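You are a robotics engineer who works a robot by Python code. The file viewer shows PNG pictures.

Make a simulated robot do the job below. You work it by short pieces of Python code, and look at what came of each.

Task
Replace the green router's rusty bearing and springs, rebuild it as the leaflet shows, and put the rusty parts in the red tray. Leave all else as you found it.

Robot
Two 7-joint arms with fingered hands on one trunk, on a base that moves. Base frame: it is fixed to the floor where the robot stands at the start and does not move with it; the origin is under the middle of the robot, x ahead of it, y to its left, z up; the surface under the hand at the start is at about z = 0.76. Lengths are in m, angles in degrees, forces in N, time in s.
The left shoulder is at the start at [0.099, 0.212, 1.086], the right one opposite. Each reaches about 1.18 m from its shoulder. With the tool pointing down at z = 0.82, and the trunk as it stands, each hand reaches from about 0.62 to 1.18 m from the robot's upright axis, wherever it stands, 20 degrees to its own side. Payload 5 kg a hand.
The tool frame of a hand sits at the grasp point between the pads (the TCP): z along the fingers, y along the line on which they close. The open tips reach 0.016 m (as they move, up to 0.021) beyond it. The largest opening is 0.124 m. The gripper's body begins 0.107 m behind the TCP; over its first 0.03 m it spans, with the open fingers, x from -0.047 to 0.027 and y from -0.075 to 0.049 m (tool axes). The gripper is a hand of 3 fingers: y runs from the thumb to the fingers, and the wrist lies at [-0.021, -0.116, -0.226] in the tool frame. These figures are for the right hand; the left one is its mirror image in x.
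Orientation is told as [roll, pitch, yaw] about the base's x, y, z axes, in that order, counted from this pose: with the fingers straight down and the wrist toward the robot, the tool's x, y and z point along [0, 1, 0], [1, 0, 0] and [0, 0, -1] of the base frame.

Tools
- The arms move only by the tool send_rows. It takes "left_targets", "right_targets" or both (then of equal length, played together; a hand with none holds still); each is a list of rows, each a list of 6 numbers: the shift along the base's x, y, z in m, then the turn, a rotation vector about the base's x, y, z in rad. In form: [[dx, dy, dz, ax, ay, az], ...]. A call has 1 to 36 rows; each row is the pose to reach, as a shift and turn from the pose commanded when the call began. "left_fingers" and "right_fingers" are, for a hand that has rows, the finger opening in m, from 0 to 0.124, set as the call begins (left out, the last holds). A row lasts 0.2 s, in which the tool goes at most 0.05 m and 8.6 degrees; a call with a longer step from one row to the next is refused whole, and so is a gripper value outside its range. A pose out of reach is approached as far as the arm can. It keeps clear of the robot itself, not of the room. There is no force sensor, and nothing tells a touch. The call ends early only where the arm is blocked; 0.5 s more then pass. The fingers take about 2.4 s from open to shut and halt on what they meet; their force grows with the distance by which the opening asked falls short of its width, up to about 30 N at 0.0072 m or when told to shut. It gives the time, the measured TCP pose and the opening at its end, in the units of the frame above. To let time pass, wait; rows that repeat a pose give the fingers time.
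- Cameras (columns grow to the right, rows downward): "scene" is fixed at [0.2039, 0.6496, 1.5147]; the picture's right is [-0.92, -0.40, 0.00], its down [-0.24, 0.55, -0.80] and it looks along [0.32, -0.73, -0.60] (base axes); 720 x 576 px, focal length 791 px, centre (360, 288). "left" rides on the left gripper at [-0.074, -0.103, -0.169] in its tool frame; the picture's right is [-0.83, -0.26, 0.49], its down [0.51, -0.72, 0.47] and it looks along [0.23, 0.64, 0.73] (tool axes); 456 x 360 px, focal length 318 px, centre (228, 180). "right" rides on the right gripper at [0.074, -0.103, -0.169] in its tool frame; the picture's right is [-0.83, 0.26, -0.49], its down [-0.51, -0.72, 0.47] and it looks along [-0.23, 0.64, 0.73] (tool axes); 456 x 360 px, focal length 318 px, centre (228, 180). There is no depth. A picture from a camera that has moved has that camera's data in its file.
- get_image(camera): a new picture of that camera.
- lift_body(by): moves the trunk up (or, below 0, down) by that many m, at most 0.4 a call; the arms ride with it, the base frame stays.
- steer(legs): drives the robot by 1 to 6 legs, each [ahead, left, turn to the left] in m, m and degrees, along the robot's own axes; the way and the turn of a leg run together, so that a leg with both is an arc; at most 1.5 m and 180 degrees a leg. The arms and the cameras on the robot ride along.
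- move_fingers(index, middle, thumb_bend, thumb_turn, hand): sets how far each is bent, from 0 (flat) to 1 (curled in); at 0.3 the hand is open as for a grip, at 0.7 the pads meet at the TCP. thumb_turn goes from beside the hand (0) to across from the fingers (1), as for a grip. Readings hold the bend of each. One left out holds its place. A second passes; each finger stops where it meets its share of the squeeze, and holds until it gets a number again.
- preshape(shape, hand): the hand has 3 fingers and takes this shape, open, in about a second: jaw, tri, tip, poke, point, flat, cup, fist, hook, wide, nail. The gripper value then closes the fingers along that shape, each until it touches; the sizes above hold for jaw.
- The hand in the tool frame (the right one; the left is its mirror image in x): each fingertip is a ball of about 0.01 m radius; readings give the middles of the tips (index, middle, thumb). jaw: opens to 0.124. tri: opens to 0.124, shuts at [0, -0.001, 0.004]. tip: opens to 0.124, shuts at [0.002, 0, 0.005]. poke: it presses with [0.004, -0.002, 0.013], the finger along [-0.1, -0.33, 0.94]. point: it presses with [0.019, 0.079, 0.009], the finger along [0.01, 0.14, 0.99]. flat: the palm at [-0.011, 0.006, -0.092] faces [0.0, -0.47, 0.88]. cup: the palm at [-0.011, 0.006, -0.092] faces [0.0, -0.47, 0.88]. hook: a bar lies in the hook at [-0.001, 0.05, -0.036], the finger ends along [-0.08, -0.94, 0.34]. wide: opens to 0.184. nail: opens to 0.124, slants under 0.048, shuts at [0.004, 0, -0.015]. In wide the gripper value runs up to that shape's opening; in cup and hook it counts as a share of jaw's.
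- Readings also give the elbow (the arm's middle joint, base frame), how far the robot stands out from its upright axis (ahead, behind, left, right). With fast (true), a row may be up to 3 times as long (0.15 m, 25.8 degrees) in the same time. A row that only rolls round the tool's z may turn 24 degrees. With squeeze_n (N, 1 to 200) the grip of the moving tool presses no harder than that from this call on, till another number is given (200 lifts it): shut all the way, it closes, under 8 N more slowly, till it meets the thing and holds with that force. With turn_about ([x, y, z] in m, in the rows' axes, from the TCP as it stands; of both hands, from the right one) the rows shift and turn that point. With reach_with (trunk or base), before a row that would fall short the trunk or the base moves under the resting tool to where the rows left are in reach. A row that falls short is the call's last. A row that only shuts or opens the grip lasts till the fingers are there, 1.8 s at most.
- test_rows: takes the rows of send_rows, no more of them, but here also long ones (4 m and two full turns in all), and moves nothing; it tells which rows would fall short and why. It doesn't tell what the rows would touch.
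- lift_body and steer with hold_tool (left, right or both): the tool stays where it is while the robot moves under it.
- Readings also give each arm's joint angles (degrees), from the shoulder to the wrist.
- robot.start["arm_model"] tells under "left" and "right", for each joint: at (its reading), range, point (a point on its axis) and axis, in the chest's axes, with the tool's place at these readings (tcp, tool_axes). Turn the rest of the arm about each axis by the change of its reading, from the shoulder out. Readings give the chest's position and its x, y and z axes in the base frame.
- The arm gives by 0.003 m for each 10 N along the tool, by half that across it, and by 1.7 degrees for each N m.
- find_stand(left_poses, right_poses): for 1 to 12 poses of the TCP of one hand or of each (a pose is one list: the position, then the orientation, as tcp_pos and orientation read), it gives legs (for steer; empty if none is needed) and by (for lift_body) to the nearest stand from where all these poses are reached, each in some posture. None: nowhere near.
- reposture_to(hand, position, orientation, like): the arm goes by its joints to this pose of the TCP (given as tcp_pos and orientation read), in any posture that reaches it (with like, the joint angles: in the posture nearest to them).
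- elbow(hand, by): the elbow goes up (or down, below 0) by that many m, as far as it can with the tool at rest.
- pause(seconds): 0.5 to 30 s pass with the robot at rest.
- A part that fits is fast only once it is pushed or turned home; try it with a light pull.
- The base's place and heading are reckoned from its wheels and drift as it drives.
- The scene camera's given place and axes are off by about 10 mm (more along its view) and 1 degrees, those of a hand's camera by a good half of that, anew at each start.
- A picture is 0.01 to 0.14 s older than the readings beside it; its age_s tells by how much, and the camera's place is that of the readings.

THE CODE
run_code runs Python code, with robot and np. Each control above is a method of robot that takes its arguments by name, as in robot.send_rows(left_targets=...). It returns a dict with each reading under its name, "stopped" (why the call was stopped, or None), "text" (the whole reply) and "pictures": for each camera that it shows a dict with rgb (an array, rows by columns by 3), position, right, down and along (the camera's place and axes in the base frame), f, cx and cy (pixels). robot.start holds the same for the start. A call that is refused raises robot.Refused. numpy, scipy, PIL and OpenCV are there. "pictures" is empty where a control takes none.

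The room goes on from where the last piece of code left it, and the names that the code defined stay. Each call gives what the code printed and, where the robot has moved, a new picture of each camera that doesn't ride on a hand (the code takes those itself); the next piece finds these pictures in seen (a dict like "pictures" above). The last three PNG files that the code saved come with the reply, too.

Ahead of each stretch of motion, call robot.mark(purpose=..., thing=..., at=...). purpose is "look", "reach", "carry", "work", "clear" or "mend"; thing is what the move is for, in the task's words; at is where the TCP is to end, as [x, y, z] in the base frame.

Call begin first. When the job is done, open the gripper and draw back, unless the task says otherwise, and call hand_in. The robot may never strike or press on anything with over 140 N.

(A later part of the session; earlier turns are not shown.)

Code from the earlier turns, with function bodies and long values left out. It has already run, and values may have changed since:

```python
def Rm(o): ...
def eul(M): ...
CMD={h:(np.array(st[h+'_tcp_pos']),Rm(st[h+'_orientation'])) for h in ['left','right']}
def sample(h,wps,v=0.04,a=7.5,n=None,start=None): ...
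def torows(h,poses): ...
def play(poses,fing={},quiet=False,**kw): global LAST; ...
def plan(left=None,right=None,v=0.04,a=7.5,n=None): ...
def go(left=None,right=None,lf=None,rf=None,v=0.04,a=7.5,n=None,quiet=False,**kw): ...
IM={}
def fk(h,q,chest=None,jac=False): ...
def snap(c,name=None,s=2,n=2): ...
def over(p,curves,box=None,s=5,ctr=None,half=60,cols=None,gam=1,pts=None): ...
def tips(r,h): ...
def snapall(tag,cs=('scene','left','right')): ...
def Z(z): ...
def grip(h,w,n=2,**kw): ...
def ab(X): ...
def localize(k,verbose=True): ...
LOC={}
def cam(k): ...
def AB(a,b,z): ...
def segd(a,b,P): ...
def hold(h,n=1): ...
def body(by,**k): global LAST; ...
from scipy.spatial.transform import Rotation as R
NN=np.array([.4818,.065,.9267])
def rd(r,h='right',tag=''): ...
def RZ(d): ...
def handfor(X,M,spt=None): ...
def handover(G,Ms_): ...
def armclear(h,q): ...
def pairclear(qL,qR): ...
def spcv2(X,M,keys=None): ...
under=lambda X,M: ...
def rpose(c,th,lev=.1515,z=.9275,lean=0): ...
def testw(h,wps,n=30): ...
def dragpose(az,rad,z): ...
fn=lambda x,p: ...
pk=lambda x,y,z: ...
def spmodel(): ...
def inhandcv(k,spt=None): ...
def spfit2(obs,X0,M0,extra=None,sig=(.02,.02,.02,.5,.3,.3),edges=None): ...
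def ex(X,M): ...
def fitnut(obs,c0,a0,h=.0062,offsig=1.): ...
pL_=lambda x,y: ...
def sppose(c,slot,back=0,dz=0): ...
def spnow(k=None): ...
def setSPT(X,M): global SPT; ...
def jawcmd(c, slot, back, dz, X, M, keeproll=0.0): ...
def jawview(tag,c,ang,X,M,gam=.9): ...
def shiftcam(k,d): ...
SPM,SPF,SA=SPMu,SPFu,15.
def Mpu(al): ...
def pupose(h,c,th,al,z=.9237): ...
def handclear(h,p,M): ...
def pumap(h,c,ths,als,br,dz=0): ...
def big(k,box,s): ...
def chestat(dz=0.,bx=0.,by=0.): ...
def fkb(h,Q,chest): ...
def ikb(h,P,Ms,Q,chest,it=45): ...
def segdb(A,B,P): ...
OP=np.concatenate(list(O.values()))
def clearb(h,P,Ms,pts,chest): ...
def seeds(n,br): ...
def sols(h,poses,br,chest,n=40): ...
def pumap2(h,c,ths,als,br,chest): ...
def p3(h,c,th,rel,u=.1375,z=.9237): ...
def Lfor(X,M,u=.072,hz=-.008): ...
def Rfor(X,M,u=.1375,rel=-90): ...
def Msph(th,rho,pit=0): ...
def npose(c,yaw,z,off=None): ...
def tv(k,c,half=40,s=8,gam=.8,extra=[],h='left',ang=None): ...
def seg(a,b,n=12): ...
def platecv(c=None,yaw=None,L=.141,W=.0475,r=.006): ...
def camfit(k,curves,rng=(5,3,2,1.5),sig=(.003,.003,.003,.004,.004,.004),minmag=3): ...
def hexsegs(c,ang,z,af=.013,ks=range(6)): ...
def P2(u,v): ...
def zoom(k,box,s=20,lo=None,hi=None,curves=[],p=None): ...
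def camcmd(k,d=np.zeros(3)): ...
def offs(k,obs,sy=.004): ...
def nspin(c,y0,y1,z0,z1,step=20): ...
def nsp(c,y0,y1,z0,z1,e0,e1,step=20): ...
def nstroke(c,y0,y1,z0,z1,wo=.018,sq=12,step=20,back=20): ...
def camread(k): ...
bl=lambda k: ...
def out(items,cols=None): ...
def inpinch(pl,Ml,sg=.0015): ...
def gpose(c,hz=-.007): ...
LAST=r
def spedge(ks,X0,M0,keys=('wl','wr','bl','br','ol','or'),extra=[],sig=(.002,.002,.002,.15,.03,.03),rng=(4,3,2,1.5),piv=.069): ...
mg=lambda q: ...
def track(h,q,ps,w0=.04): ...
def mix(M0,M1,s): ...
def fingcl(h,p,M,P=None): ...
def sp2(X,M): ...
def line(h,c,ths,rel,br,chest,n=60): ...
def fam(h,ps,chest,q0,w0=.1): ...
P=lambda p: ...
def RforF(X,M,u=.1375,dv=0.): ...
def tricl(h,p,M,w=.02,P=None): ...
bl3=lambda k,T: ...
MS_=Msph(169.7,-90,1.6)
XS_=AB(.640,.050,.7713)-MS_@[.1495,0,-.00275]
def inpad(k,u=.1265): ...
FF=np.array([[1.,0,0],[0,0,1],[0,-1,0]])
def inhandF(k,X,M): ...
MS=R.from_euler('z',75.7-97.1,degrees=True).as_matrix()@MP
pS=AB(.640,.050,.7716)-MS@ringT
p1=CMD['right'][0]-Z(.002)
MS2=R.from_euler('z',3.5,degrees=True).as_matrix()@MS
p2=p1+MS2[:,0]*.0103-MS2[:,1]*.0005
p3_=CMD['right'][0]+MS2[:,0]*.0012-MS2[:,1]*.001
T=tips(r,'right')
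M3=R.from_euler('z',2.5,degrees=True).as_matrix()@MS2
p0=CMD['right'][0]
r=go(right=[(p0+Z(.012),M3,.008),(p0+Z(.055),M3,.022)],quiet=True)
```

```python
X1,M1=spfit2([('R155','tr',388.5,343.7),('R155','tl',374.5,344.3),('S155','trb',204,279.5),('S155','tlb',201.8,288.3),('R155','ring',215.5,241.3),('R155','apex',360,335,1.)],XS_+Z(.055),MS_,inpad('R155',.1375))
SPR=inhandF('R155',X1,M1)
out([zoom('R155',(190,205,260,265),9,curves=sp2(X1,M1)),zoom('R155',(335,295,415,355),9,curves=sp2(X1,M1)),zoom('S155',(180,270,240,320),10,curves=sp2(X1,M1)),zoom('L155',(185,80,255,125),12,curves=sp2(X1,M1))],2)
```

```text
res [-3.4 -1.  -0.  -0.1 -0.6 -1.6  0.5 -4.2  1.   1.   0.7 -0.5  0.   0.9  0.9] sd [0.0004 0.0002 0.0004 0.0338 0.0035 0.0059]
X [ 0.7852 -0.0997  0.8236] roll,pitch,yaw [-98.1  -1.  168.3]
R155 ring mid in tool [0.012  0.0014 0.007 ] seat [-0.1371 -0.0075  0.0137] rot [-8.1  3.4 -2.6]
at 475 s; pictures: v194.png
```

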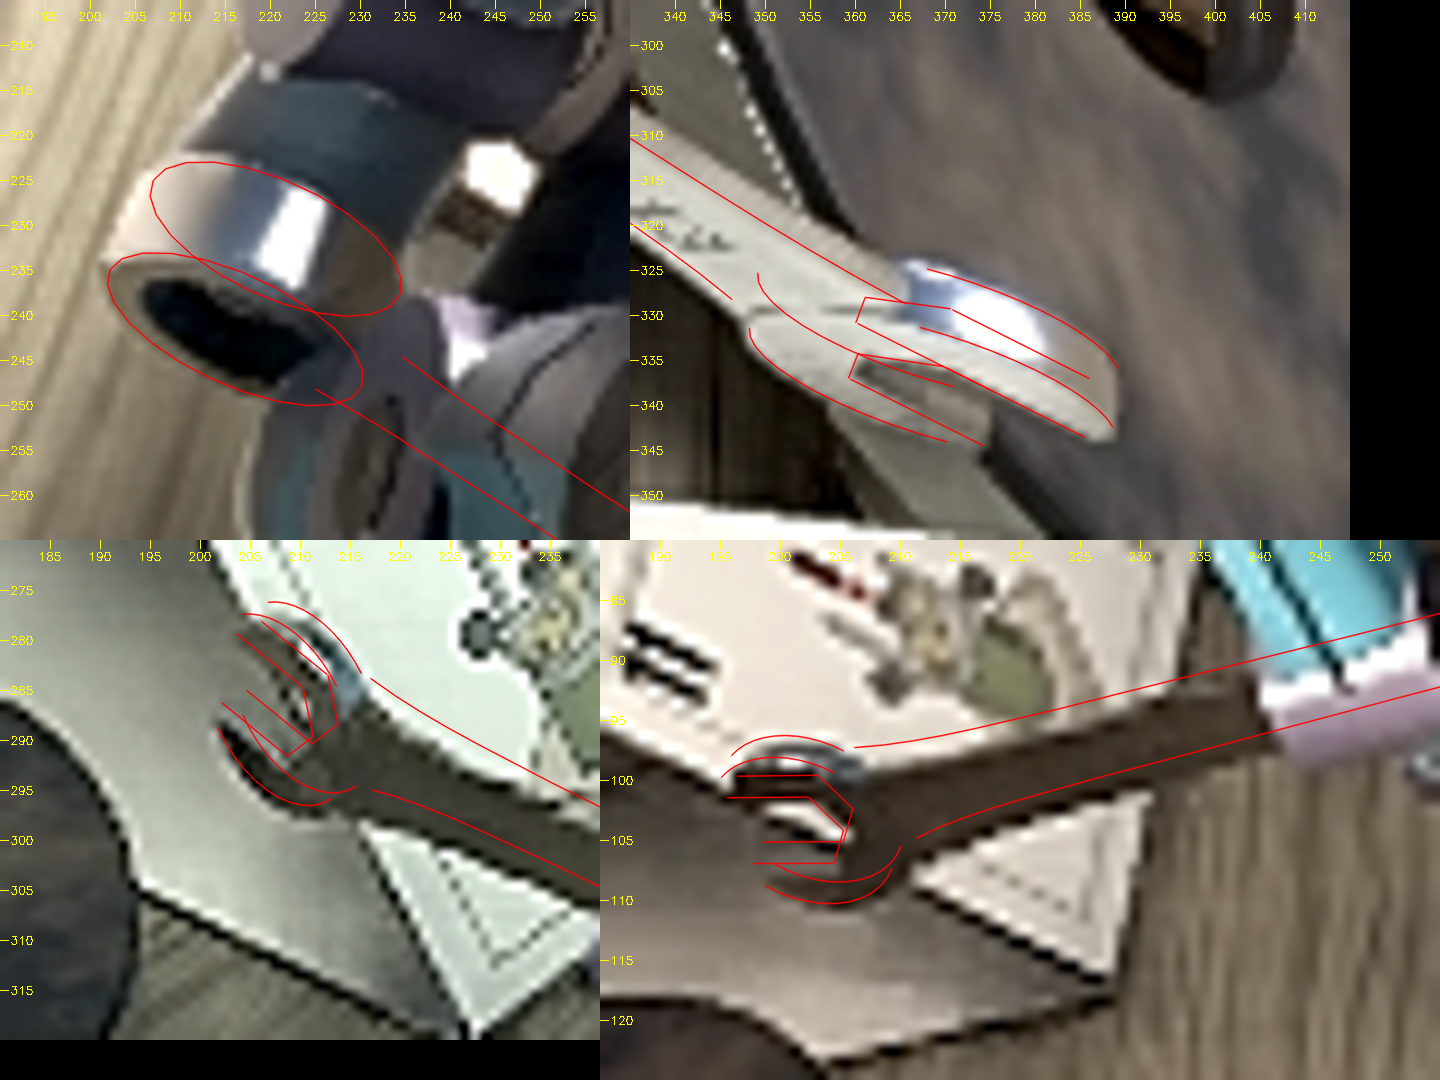

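```python
def jpose(c,slot,back=0,dz=0,lat=0,spt=None):
    X,M=sppose(c,slot,back,dz);return handfor(X+RZ(slot)[:,1]*lat,M,spt or SPR)
SL0=-127.6
pE=jpose(NN,SL0,.024,.004);print(pE[0].round(4),eul(pE[1]),pE[1][:,2].round(2))
p0,M0=CMD['right']
def viaJ(J,s): M=mix(M0,pE[1],s);return np.array(J)-M@SPR[0],M
wr=[viaJ([.765,-.105,.89],.05),viaJ([.69,-.125,.955],.2),viaJ([.53,-.115,.985],.55),viaJ([.462,-.04,.975],.82),viaJ([.455,.03,.945],.97),(*pE,.02)]
LW2=([.60,.075,.985],Rm([0,0,-72]))
ps=plan([LW2],wr,v=.04,a=7.5);n=len(ps['right']);print(n)
ps['left']=hold('left',n//2)+sample('left',[LW2],n=n-n//2)
arcp=[jpose(NN,SL0,0,0)]+[jpose(NN,SL0+d,0,0) for d in(6,12,18,24,30)]
qL0=np.array(LAST['left_joint angles']);qR0=np.array(LAST['right_joint angles'])
TL=track('left',qL0,ps['left']);TR=track('right',qR0,ps['right']+arcp,w0=.08)
def spcl(p,M):
    X=p+M@SPR[0];Ms=M@SPR[1];return segd(X+Ms@[-.01,0,0],X+Ms@[.15,0,0],OP).min()-.012
for i,((qr,b),pr) in enumerate(zip(TR,ps['right']+arcp)):
    ql=TL[min(i,n-1)][0];print(i,qr.round(0),'e %.3f arm %.3f fing %.3f sp %.3f pair %.3f'%(b,armclear('right',qr),tricl('right',*pr,w=0),spcl(*pr),pairclear(ql,qr)),fk('right',qr,jac=True)[2][3].round(2))
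r_=robot.test_rows(left_targets=torows('left',ps['left']+[ps['left'][-1]]*6),right_targets=torows('right',ps['right']+arcp));print(r_['text'][:900])
```

```text
[ 0.3531 -0.0317  0.9272] [154.8209  81.1964 -75.452 ] [ 0.64 -0.76  0.14]
18
0 [120.  43. -79.  98. 102. -65. -32.] e 0.000 arm 0.046 fing 0.039 sp 0.009 pair 0.241 [ 0.35 -0.52  1.03]
1 [123.  43. -78.  99. 102. -70. -30.] e 0.000 arm 0.055 fing 0.037 sp 0.038 pair 0.228 [ 0.35 -0.52  1.05]
2 [126.  44. -78. 104. 100. -74. -28.] e 0.000 arm 0.057 fing 0.032 sp 0.055 pair 0.227 [ 0.35 -0.52  1.07]
3 [129.  45. -79. 108.  99. -79. -26.] e 0.000 arm 0.038 fing 0.032 sp 0.043 pair 0.234 [ 0.34 -0.53  1.09]
4 [133.  46. -80. 113.  98. -83. -25.] e 0.000 arm 0.029 fing 0.034 sp 0.050 pair 0.245 [ 0.34 -0.53  1.11]
5 [136.  45. -83. 117.  97. -87. -23.] e 0.000 arm 0.026 fing 0.033 sp 0.056 pair 0.257 [ 0.34 -0.53  1.13]
6 [140.  44. -87. 122.  96. -90. -21.] e 0.000 arm 0.041 fing 0.046 sp 0.064 pair 0.273 [ 0.34 -0.52  1.15]
7 [144.  43. -90. 127.  96. -93. -18.] e 0.000 arm 0.066 fing 0.059 sp 0.071 pair 0.291 [ 0.34 -0.51  1.18]
8 [147.  41. -93. 131.  96. -95. -16.] e 0.000 arm 0.093 fing 0.082 sp 0.075 pair 0.311 [ 0.34 -0.5   1.2 ]
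9 [151.  38. -96. 135.  96. -98. -13.] e 0.000 arm 0.112 fing 0.109 sp 0.077 pair 0.315 [ 0.35 -0.48  1.23]
10 [ 154.   32.  -99.  137.   96. -100.  -11.] e 0.000 arm 0.113 fing 0.119 sp 0.067 pair 0.279 [ 0.36 -0.44  1.25]
11 [ 156.   26. -102.  138.   97. -102.   -8.] e 0.000 arm 0.119 fing 0.129 sp 0.062 pair 0.252 [ 0.37 -0.39  1.28]
12 [ 158.   19. -105.  139.   98. -103.   -5.] e 0.000 arm 0.129 fing 0.138 sp 0.054 pair 0.236 [ 0.38 -0.34  1.3 ]
13 [ 160.   13. -108.  139.   99. -105.   -3.] e 0.000 arm 0.140 fing 0.148 sp 0.054 pair 0.232 [ 0.39 -0.28  1.32]
14 [ 160.    4. -111.  137.  100. -105.   -3.] e 0.000 arm 0.133 fing 0.140 sp 0.036 pair 0.194 [ 0.39 -0.22  1.32]
15 [ 161.   -3. -114.  134.  100. -106.   -3.] e 0.000 arm 0.115 fing 0.127 sp 0.019 pair 0.165 [ 0.38 -0.15  1.33]
16 [ 161.   -8. -117.  131.   99. -106.   -5.] e 0.000 arm 0.100 fing 0.112 sp 0.004 pair 0.137 [ 0.38 -0.12  1.32]
17 [ 161.   -9. -118.  130.   99. -106.   -5.] e 0.000 arm 0.093 fing 0.105 sp -0.002 pair 0.125 [ 0.38 -0.11  1.32]
18 [ 160.  -10. -118.  126.   98. -106.   -8.] e 0.000 arm 0.089 fing 0.085 sp -0.003 pair 0.112 [ 0.38 -0.1   1.31]
19 [ 160.   -8. -118.  130.   93. -106.  -10.] e 0.000 arm 0.089 fing 0.081 sp -0.005 pair 0.126 [ 0.38 -0.11  1.31]
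20 [ 160.   -6. -119.  134.   86. -105.  -12.] e 0.000 arm 0.089 fing 0.077 sp -0.006 pair 0.141 [ 0.39 -0.13  1.32]
21 [ 160.   -3. -120.  138.   80. -105.  -15.] e 0.000 arm 0.089 fing 0.074 sp -0.005 pair 0.157 [ 0.39 -0.15  1.32]
22 [ 160.   -0. -121.  141.   72. -105.  -18.] e 0.000 arm 0.089 fing 0.070 sp -0.004 pair 0.174 [ 0.39 -0.18  1.31]
23 [ 159.    4. -123.  142.   64. -105.  -23.] e 0.019 arm 0.081 fing 0.058 sp -0.002 pair 0.182 [ 0.4  -0.21  1.31]
every row is in reach
left fingertips at the last pose, as now bent (base frame): [[0.6, 0.056, 1.001], [0.61, 0.084, 1.044], [0.59, 0.094, 1.003]]
right fingertips at the last pose, as now bent (base frame): [[0.422, -0.073, 0.918], [0.431, -0.048, 0.916], [0.423, -0.057, 0.935]]
at 475 s; pictures: scene
```

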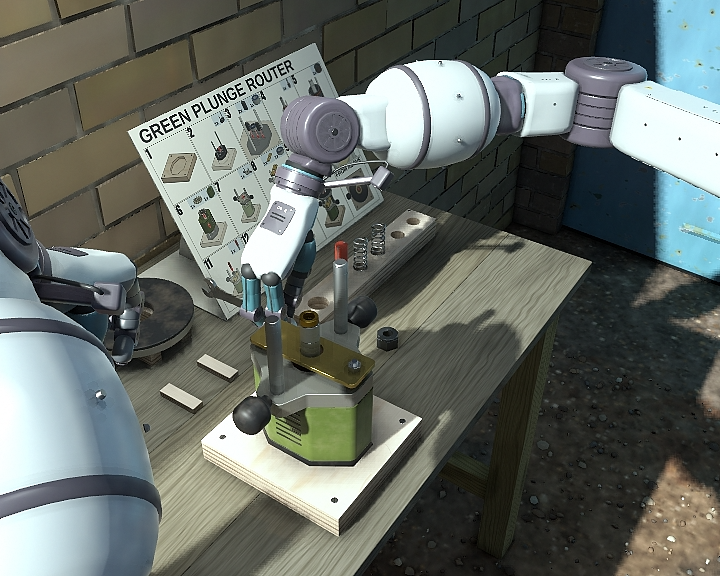

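```python
r=body(.1);print(r['chest position'],r['chest axes'],CMD['right'][0],CMD['left'][0],r['right_fingertips'],r['right_gripper_width'])
snapall(156,('right',))
out([zoom('R155',(335,295,415,355),9),zoom('R156',(335,295,415,355),9)],2)
```

```text
left moved [0.0002 0.0006 0.0983]
right moved [-0.0002  0.0005  0.0974]
t 477.0 stopped: None
left [0.6392, 0.2507, 1.1001] [-0.1, 0.1, -72.0] w 0.0179 q [101.7, 45.3, -37.3, 91.0, 95.2, -96.0, -30.1] err [-1.   0.1  1.8]
right [0.6506, -0.0693, 0.9313] [-1.8, 0.1, 81.5] w 0.0034 q [93.9, 34.1, -48.8, 93.6, 85.9, -82.1, -33.4] err [2.2 0.8 1.9]
[-0.0517, 0.0004, 1.1764] [0.8471, -0.0004, -0.5314] [-0.359, 0.204] [[-0.0054, 0.019, -0.0135], [0.0129, -0.0041, -0.0566], [-0.0034, -0.0198, -0.0164]]
[-0.0517, 0.0004, 1.1764] [[0.8471, -0.0004, -0.5314], [0.0004, 1.0, -0.0001], [0.5314, -0.0002, 0.8471]] [ 0.6484 -0.0701  0.9294] [0.6402 0.2506 1.0983] [[0.0104, 0.0087, 0.0039], [-0.0133, 0.0083, 0.0034], [-0.0009, -0.011, 0.0029]] 0.0034
at 477 s; pictures: scene, v195.png
```

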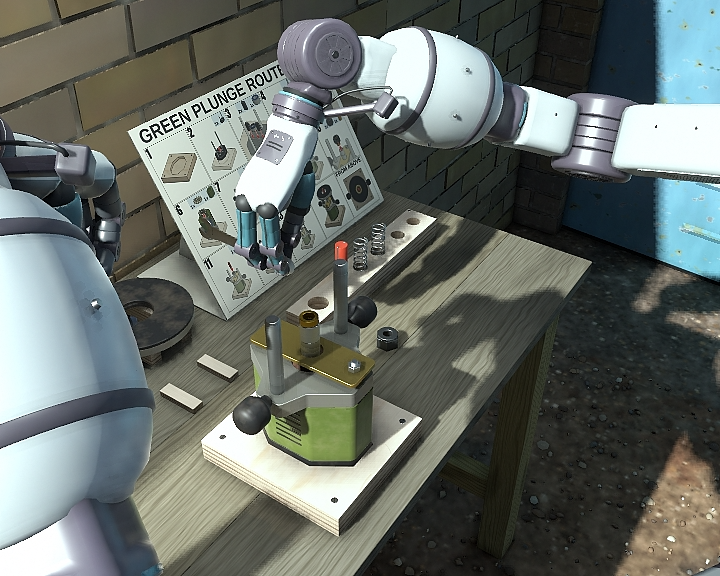

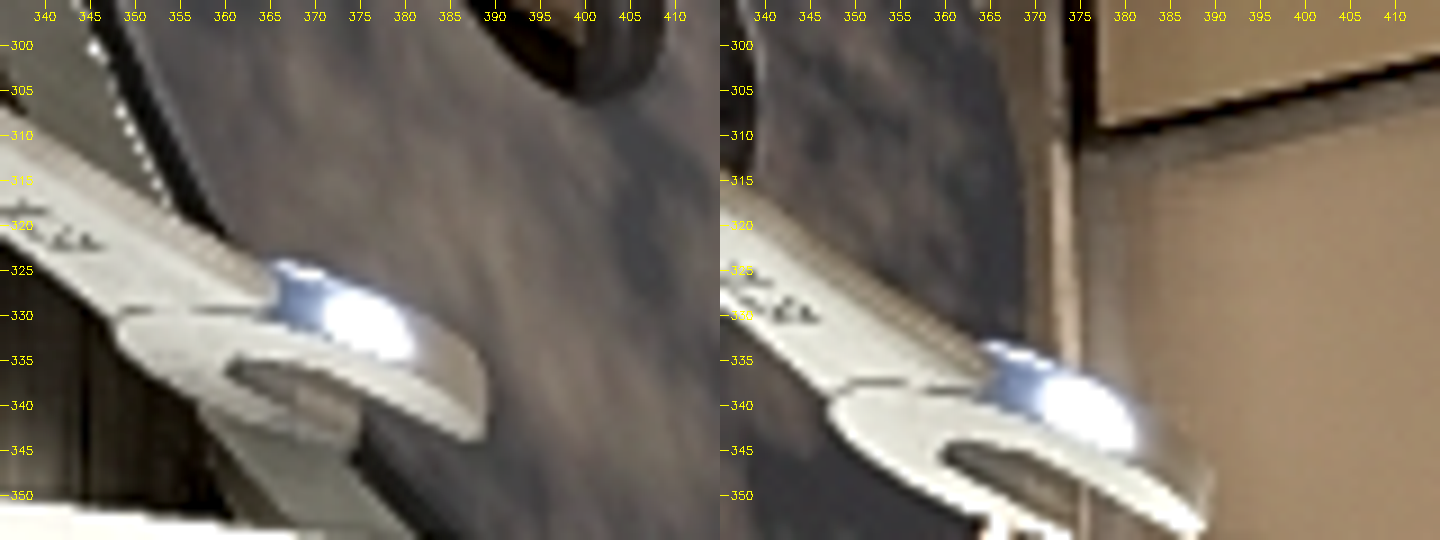

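```python
r=robot.pause(seconds=1.2);LAST=r;print(r['right_fingertips'],r['right_gripper_width'],r['right_bend'])
snapall(157,('right','left'))
out([zoom('R156',(335,300,415,360),9),zoom('R157',(335,300,415,360),9),zoom('R155',(190,205,260,265),9),zoom('R157',(190,205,260,265),9)],2)
```

```text
[[0.0104, 0.0087, 0.0039], [-0.0125, 0.0069, 0.0038], [-0.0009, -0.011, 0.0029]] 0.0022 [0.7, 0.71, 0.68, 1.0]
at 478 s; pictures: scene, v196.png
```

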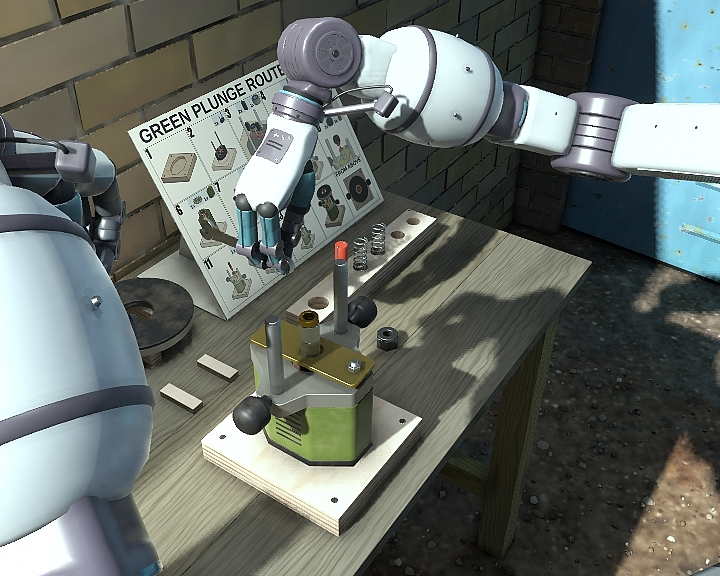

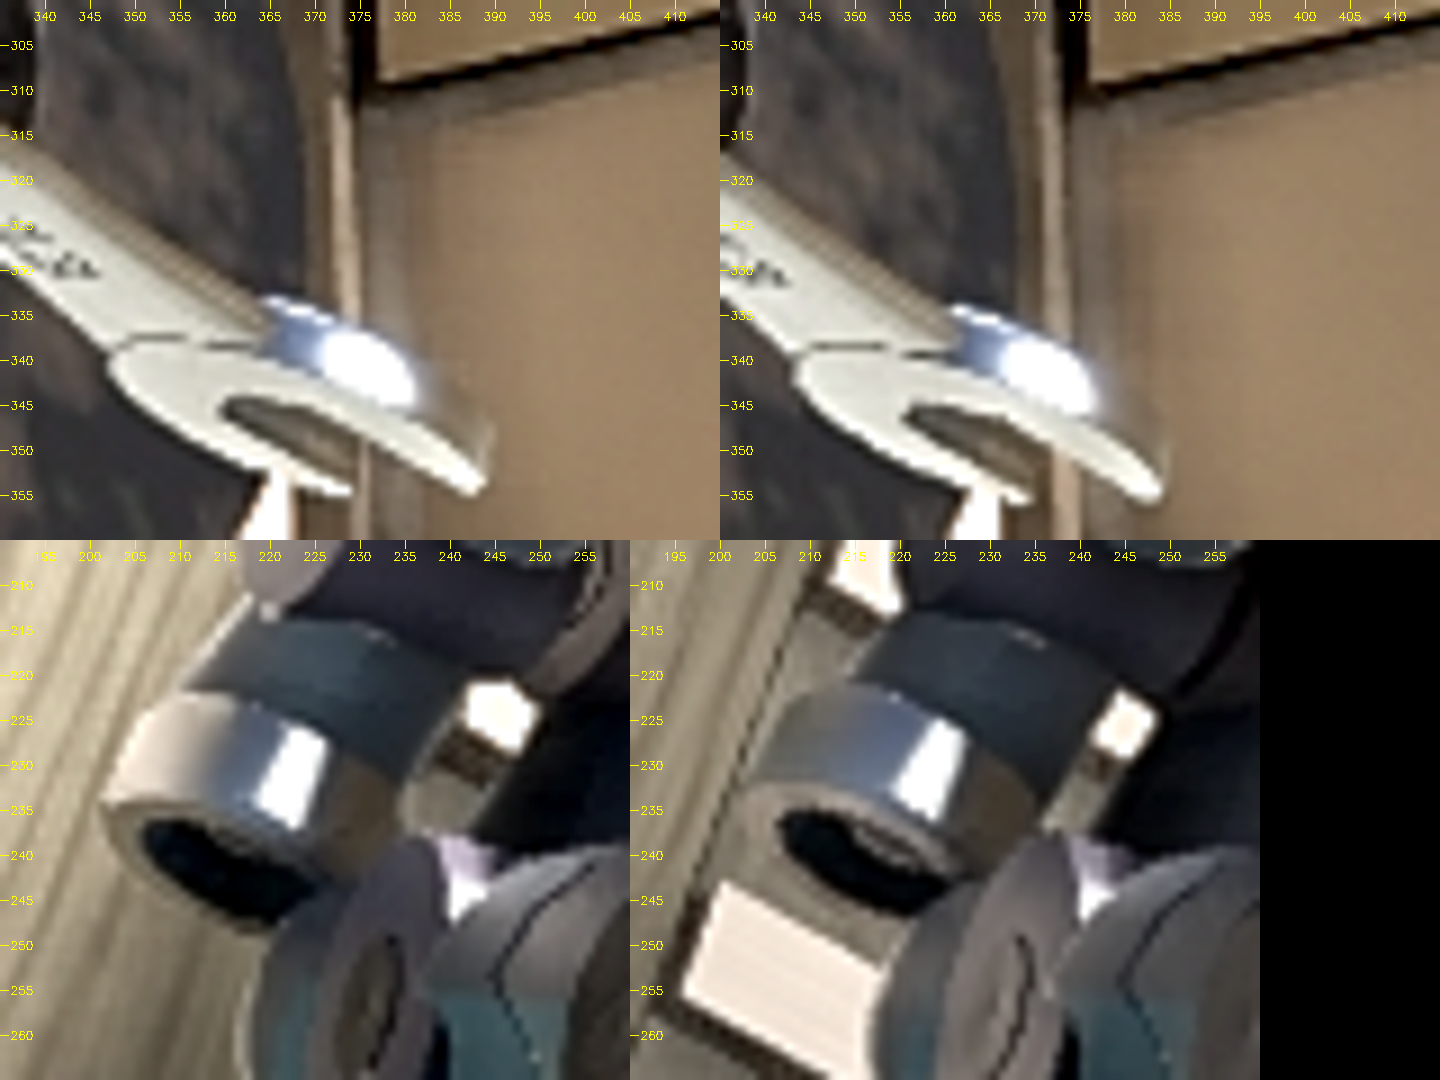

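```python
snap('scene','S157',0,3);LOC['R157']=camread('R157')
out([zoom('S157',(180,200,250,255),13),zoom('R157',(335,305,405,360),13)],2)
```

```text
at 478 s; pictures: v197.png
```

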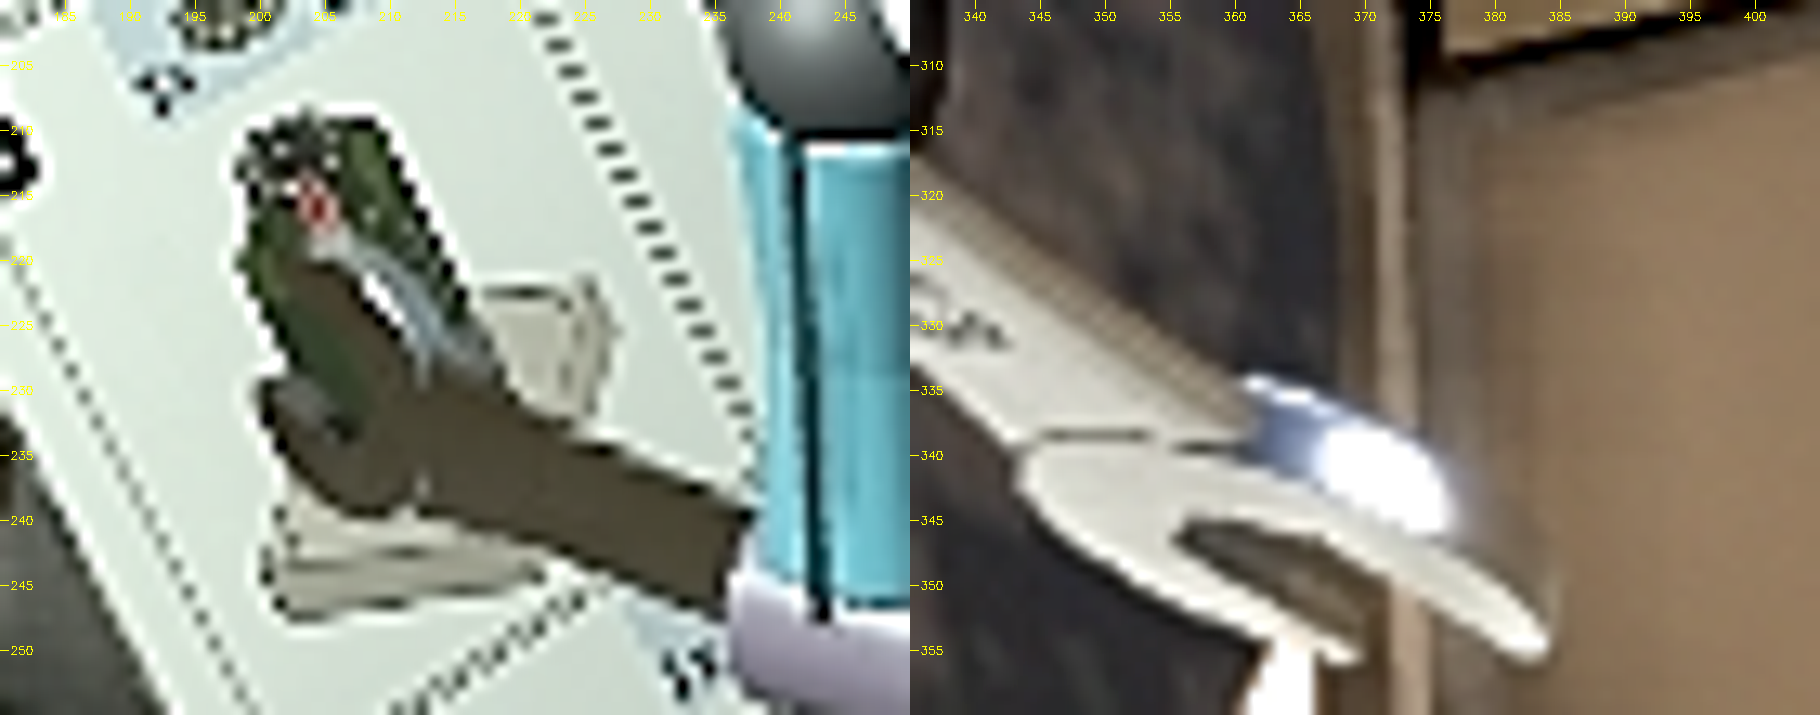

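```python
def inring(k,sz=.002):
    pl=np.array(IM[k]['last']['right_tcp_pos']);Ml=IM[k]['cmd'][1]
    def ex(X,M):
        c=Ml.T@(X+M@[.1495,0,-.00275]-pl);return [(c[0]-.0115)/.0015,(c[1]-.0005)/.001,(c[2]-.005)/sz]
    return ex
def padpos(k,X,M):
    l=IM[k]['last'];T=np.array(l['right_tcp_pos'])+np.array(l['right_fingertips'])@IM[k]['cmd'][1].T
    print('tips in spanner frame (u,v,w from mid-plane) mm',(((T-X)@M+[0,0,.00275])*1e3).round(1).tolist())
Xa,Ma=spfit2([('R155','tr',387.5,343.5),('R155','tl',374.5,344.3),('S155','trb',204,280,1),('S155','tlb',201.8,287.8,1),('R155','ring',215.5,241.3),('R155','apex',360,335,1.)],X1,M1,inring('R155'));inhandF('R155',Xa,Ma);padpos('R155',Xa,Ma)
X2,M2=spfit2([('R157','tr',383,355.5),('R157','tl',369.5,355.7),('S157','trb',201.7,221.5,1),('S157','tlb',199.7,229.7,1),('R157','ring',216,240.5),('R157','apex',355.2,345.5,1.)],X1+Z(.09),M1,inring('R157'))
SPR=inhandF('R157',X2,M2);padpos('R157',X2,M2)
out([zoom('R157',(190,205,260,265),9,curves=sp2(X2,M2)),zoom('R157',(335,300,415,360),9,curves=sp2(X2,M2)),zoom('S157',(180,200,300,285),8,curves=sp2(X2,M2)+bl3('S157',tips(LAST,'right'))),zoom('S157',(225,225,300,285),10)],2)
```

```text
res [-1.2 -0.4  0.1  0.1  0.1 -1.5  0.6 -1.8  0.6  0.5  0.7 -0.4  0.6  0.5  0.7] sd [0.0005 0.0003 0.0005 0.0363 0.0034 0.0063]
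X [ 0.7846 -0.0999  0.8241] roll,pitch,yaw [-98.1  -1.1 168.3]
R155 ring mid in tool [0.0125 0.001  0.0063] seat [-0.1366 -0.0078  0.0133] rot [-8.2  3.4 -2.7]
tips in spanner frame (u,v,w from mid-plane) mm [[150.5, -1.3, -7.0], [124.4, -2.8, -9.3], [135.6, -5.6, 10.5]]
res [-1.4 -0.4  0.3  0.2  0.4 -1.2  1.  -0.9  0.5  0.6  1.  -0.7  0.5  0.8  0.4] sd [0.0005 0.0003 0.0005 0.0358 0.0035 0.0064]
X [ 0.7803 -0.107   0.9187] roll,pitch,yaw [-98.2  -2.8 165.1]
R157 ring mid in tool [0.0123 0.0013 0.0057] seat [-0.1358 -0.0158  0.0172] rot [-8.5  6.6 -4.4]
tips in spanner frame (u,v,w from mid-plane) mm [[148.6, -0.8, -7.8], [125.7, -2.5, -8.9], [135.2, -5.4, 10.0]]
at 478 s; pictures: v198.png
```

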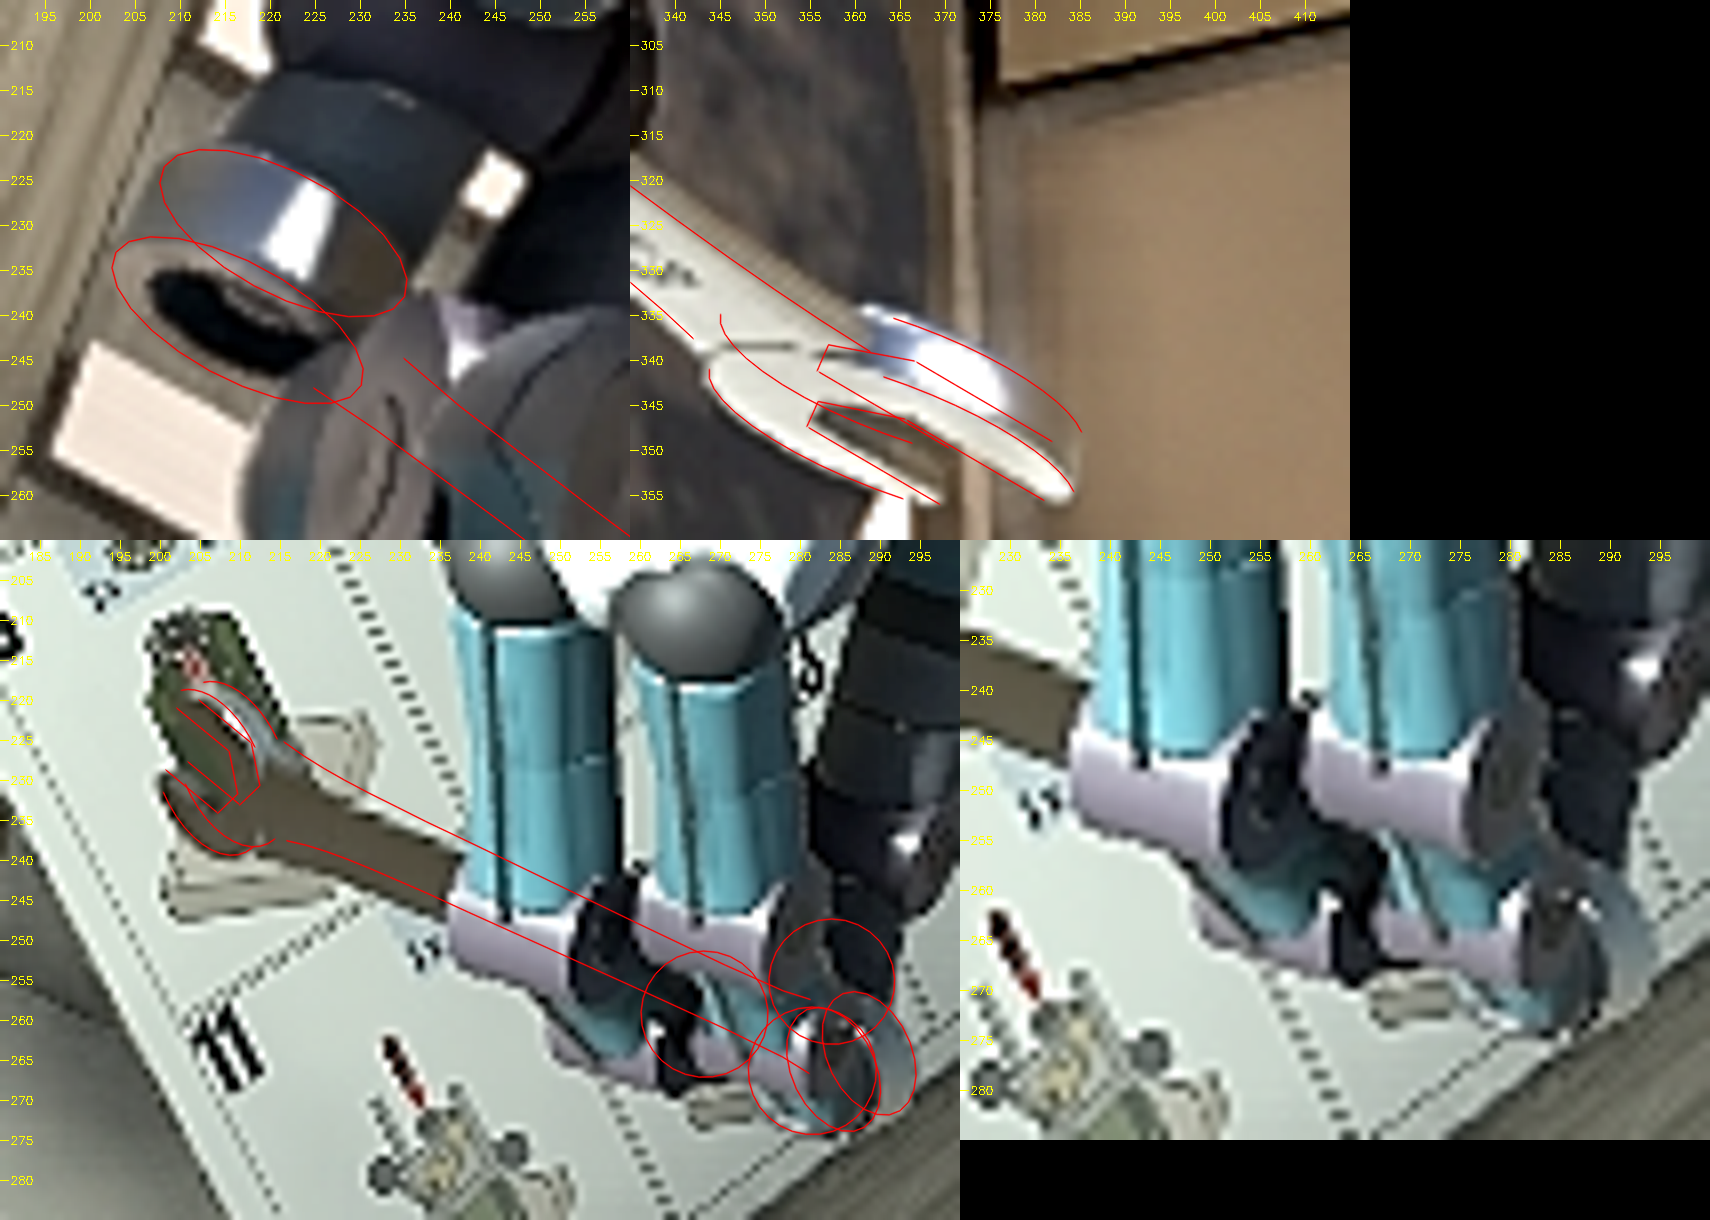

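```python
def setin(spt,roll=None,oop=None,inp=None,ring=None):
    e=R.from_matrix(FF@spt[1]).as_euler('xyz',degrees=True);rg0=spt[0]+spt[1]@[.1495,0,-.00275] if ring is None else np.array(ring)
    e=[e[0] if roll is None else roll,e[1] if oop is None else oop,e[2] if inp is None else inp];Mr=FF.T@R.from_euler('xyz',e,degrees=True).as_matrix()
    return rg0-Mr@[.1495,0,-.00275],Mr
S6=setin(SPR,inp=6);print((S6[0]+S6[1]@[0,0,-.00275]).round(4))
Mt=Msph(171,-96,-14);Xt=AB(.635,.058,.812)-Mt@[.1495,0,-.00275];pt,Mh=handfor(Xt,Mt,S6);print(pt.round(4),eul(Mh),'jaw',ab(Xt+Mt@[0,0,-.00275]))
print('jaw before contact',ab(pt+Z(.03)+Mh@(SPR[0]+SPR[1]@[0,0,-.00275])))
eR=np.array([.0015,.001,.0015])
wr=[(pt+Z(.04)-eR,Mh,.04),(pt-eR,Mh,.014)]
ps=testw('right',wr,len(sample('right',wr)));print(len(ps),[(round(armclear('right',q),3),round(tricl('right',*p,w=0),3)) for (q,e),p in zip(track('right',np.array(LAST['right_joint angles']),ps),ps)])
```

```text
[-0.1354 -0.0158 -0.0098]
[ 0.6486 -0.0582  0.8131] [20.1983  0.8632 87.9817] jaw [0.78   0.0613 0.7758]
jaw before contact [0.7712 0.0596 0.7804]
every row is in reach
right 
7 [(np.float64(0.083), np.float64(0.054)), (np.float64(0.071), np.float64(0.047)), (np.float64(0.065), np.float64(0.048)), (np.float64(0.064), np.float64(0.051)), (np.float64(0.064), np.float64(0.049)), (np.float64(0.066), np.float64(0.047)), (np.float64(0.067), np.float64(0.048))]
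at 478 s; pictures: scene
```

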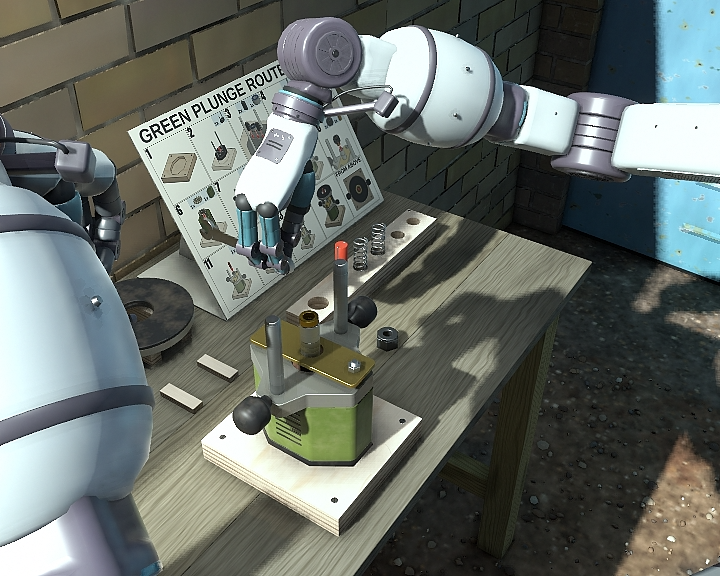

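```python
import inspect
print(CMD)
print([ (np.round(p[0],4), np.round(eul(p[1]),1)) for p in ps])
```

```text
{'left': (array([0.6402, 0.2506, 1.0983]), array([[ 0.9511,  0.309 ,  0.    ],
       [ 0.309 , -0.9511,  0.    ],
       [ 0.    ,  0.    , -1.    ]])), 'right': (array([ 0.6484, -0.0701,  0.9294]), array([[-0.9892,  0.1442,  0.0276],
       [ 0.1441,  0.9895, -0.004 ],
       [-0.0279, -0.    , -0.9996]]))}
[(array([ 0.6482, -0.068 ,  0.9144]), array([ 2.6,  0.4, 82.9])), (array([ 0.6477, -0.0645,  0.8894]), array([ 9.6,  0.7, 84.9])), (array([ 0.6473, -0.061 ,  0.8644]), array([16.6,  0.9, 86.9])), (array([ 0.6471, -0.0592,  0.845 ]), array([20.2,  0.9, 88. ])), (array([ 0.6471, -0.0592,  0.8314]), array([20.2,  0.9, 88. ])), (array([ 0.6471, -0.0592,  0.8178]), array([20.2,  0.9, 88. ])), (array([ 0.6471, -0.0592,  0.8116]), array([20.2,  0.9, 88. ]))]
at 478 s; pictures: none, as the robot has not moved
```

```python
snapall(158)
out([big('S158',(0,0,720,576),2),np.concatenate([big('L158',(0,0,456,360),1),big('R158',(0,0,456,360),1)],0)])
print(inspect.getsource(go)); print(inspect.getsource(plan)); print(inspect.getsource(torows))
print(SPF); print(list(SPM)); print(SA, FF, SL0 if 'SL0' in globals() else None)
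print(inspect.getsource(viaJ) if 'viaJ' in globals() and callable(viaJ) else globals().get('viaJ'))
```

```text
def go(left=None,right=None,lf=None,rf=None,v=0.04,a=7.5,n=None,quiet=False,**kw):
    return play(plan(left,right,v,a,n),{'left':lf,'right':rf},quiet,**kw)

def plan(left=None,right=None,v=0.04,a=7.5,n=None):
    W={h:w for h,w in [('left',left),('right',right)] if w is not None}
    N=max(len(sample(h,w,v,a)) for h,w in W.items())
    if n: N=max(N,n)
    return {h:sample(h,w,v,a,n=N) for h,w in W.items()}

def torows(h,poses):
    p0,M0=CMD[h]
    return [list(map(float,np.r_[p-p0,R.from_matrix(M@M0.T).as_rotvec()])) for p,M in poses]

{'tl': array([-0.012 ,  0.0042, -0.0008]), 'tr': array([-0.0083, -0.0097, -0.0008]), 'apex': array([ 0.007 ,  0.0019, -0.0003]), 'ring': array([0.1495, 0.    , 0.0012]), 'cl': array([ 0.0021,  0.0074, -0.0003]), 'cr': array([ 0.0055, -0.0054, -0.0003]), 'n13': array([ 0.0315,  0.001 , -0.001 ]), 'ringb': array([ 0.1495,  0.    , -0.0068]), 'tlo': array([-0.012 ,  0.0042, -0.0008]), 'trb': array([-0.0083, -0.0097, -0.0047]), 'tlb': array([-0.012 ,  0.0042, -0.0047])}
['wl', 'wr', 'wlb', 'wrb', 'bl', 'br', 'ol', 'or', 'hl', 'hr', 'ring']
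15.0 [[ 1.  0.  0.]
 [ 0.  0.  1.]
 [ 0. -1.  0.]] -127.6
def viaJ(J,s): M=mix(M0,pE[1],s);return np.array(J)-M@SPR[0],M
at 478 s; pictures: v199.png
```

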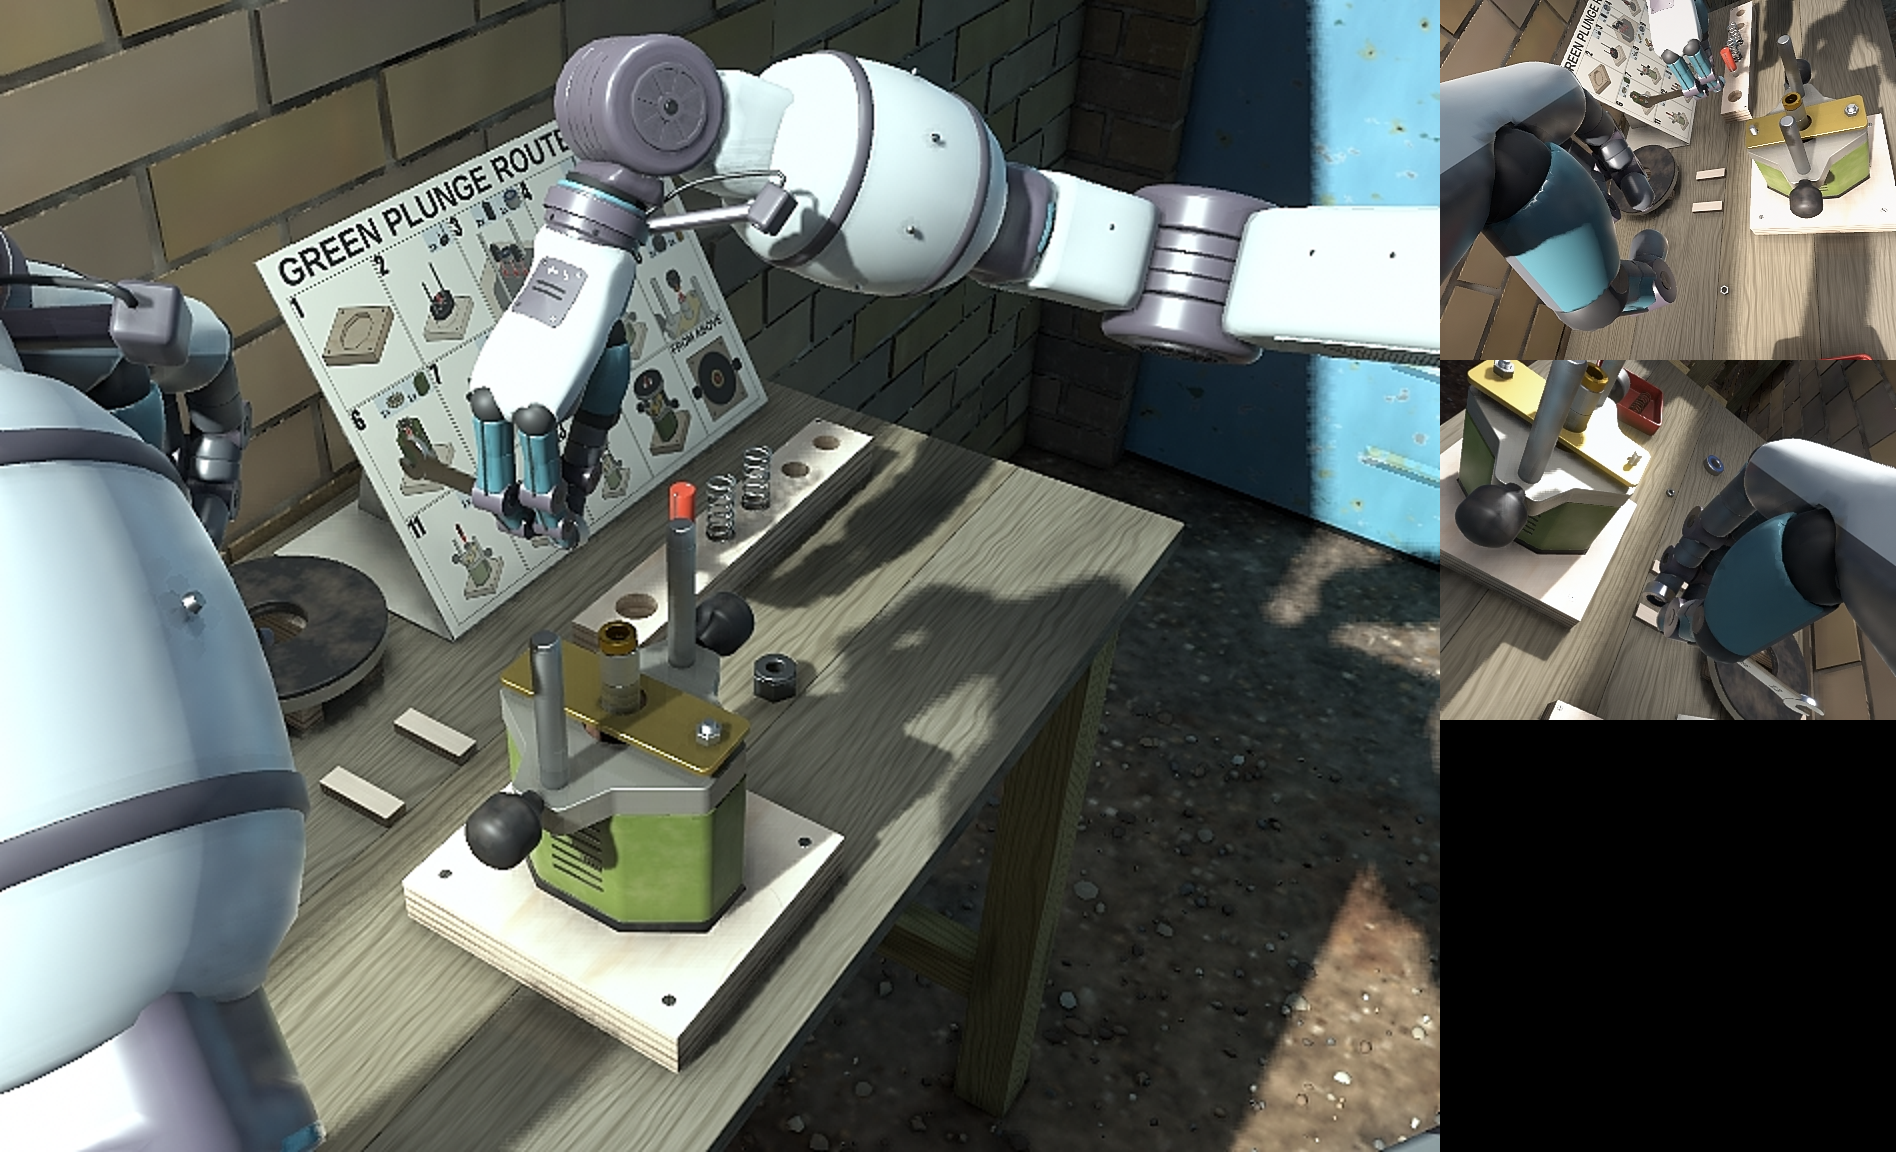

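```python
def spw(pose,spt): return pose[0]+pose[1]@spt[0],pose[1]@spt[1]
Xn,Mn=spw((np.array(LAST['right_tcp_pos']),CMD['right'][1]),SPR)
Xe,Me=spw((pt,Mh),S6)
print(Xn,Xe,ab(Xe),ab(pt))
for p in ps:
    X,M=spw(p,SPR); print(np.round(X,4),np.round(ab(X),3),'min z',min(c[:,2].min() for c in sp2(X,M)).round(4))
print(min(c[:,2].min() for c in sp2(Xe,Me)))
out([over(cam('S158'),sp2(Xn,Mn)+sp2(Xe,Me),box=(150,180,450,430),s=4),over(cam('L158'),sp2(Xn,Mn)+sp2(Xe,Me),box=(170,30,370,250),s=4),over(cam('R158'),sp2(Xn,Mn)+sp2(Xe,Me),box=(180,180,456,360),s=4)],2)
```

```text
[ 0.7803 -0.107   0.9187] [ 0.7779 -0.0819  0.7756] [0.78   0.0586 0.7756] [0.6486 0.0587 0.8131]
[ 0.7793 -0.1032  0.8908] [0.785 0.038 0.891] min z 0.8764
[ 0.7761 -0.0951  0.8497] [0.781 0.045 0.85 ] min z 0.8353
[ 0.7709 -0.087   0.8091] [0.774 0.052 0.809] min z 0.7946
[ 0.7674 -0.0829  0.782 ] [0.77  0.056 0.782] min z 0.7676
[ 0.7674 -0.0829  0.7684] [0.77  0.056 0.768] min z 0.754
[ 0.7674 -0.0829  0.7548] [0.77  0.056 0.755] min z 0.7404
[ 0.7674 -0.0829  0.7487] [0.77  0.056 0.749] min z 0.7343
0.7611061484916171
at 478 s; pictures: v200.png
```

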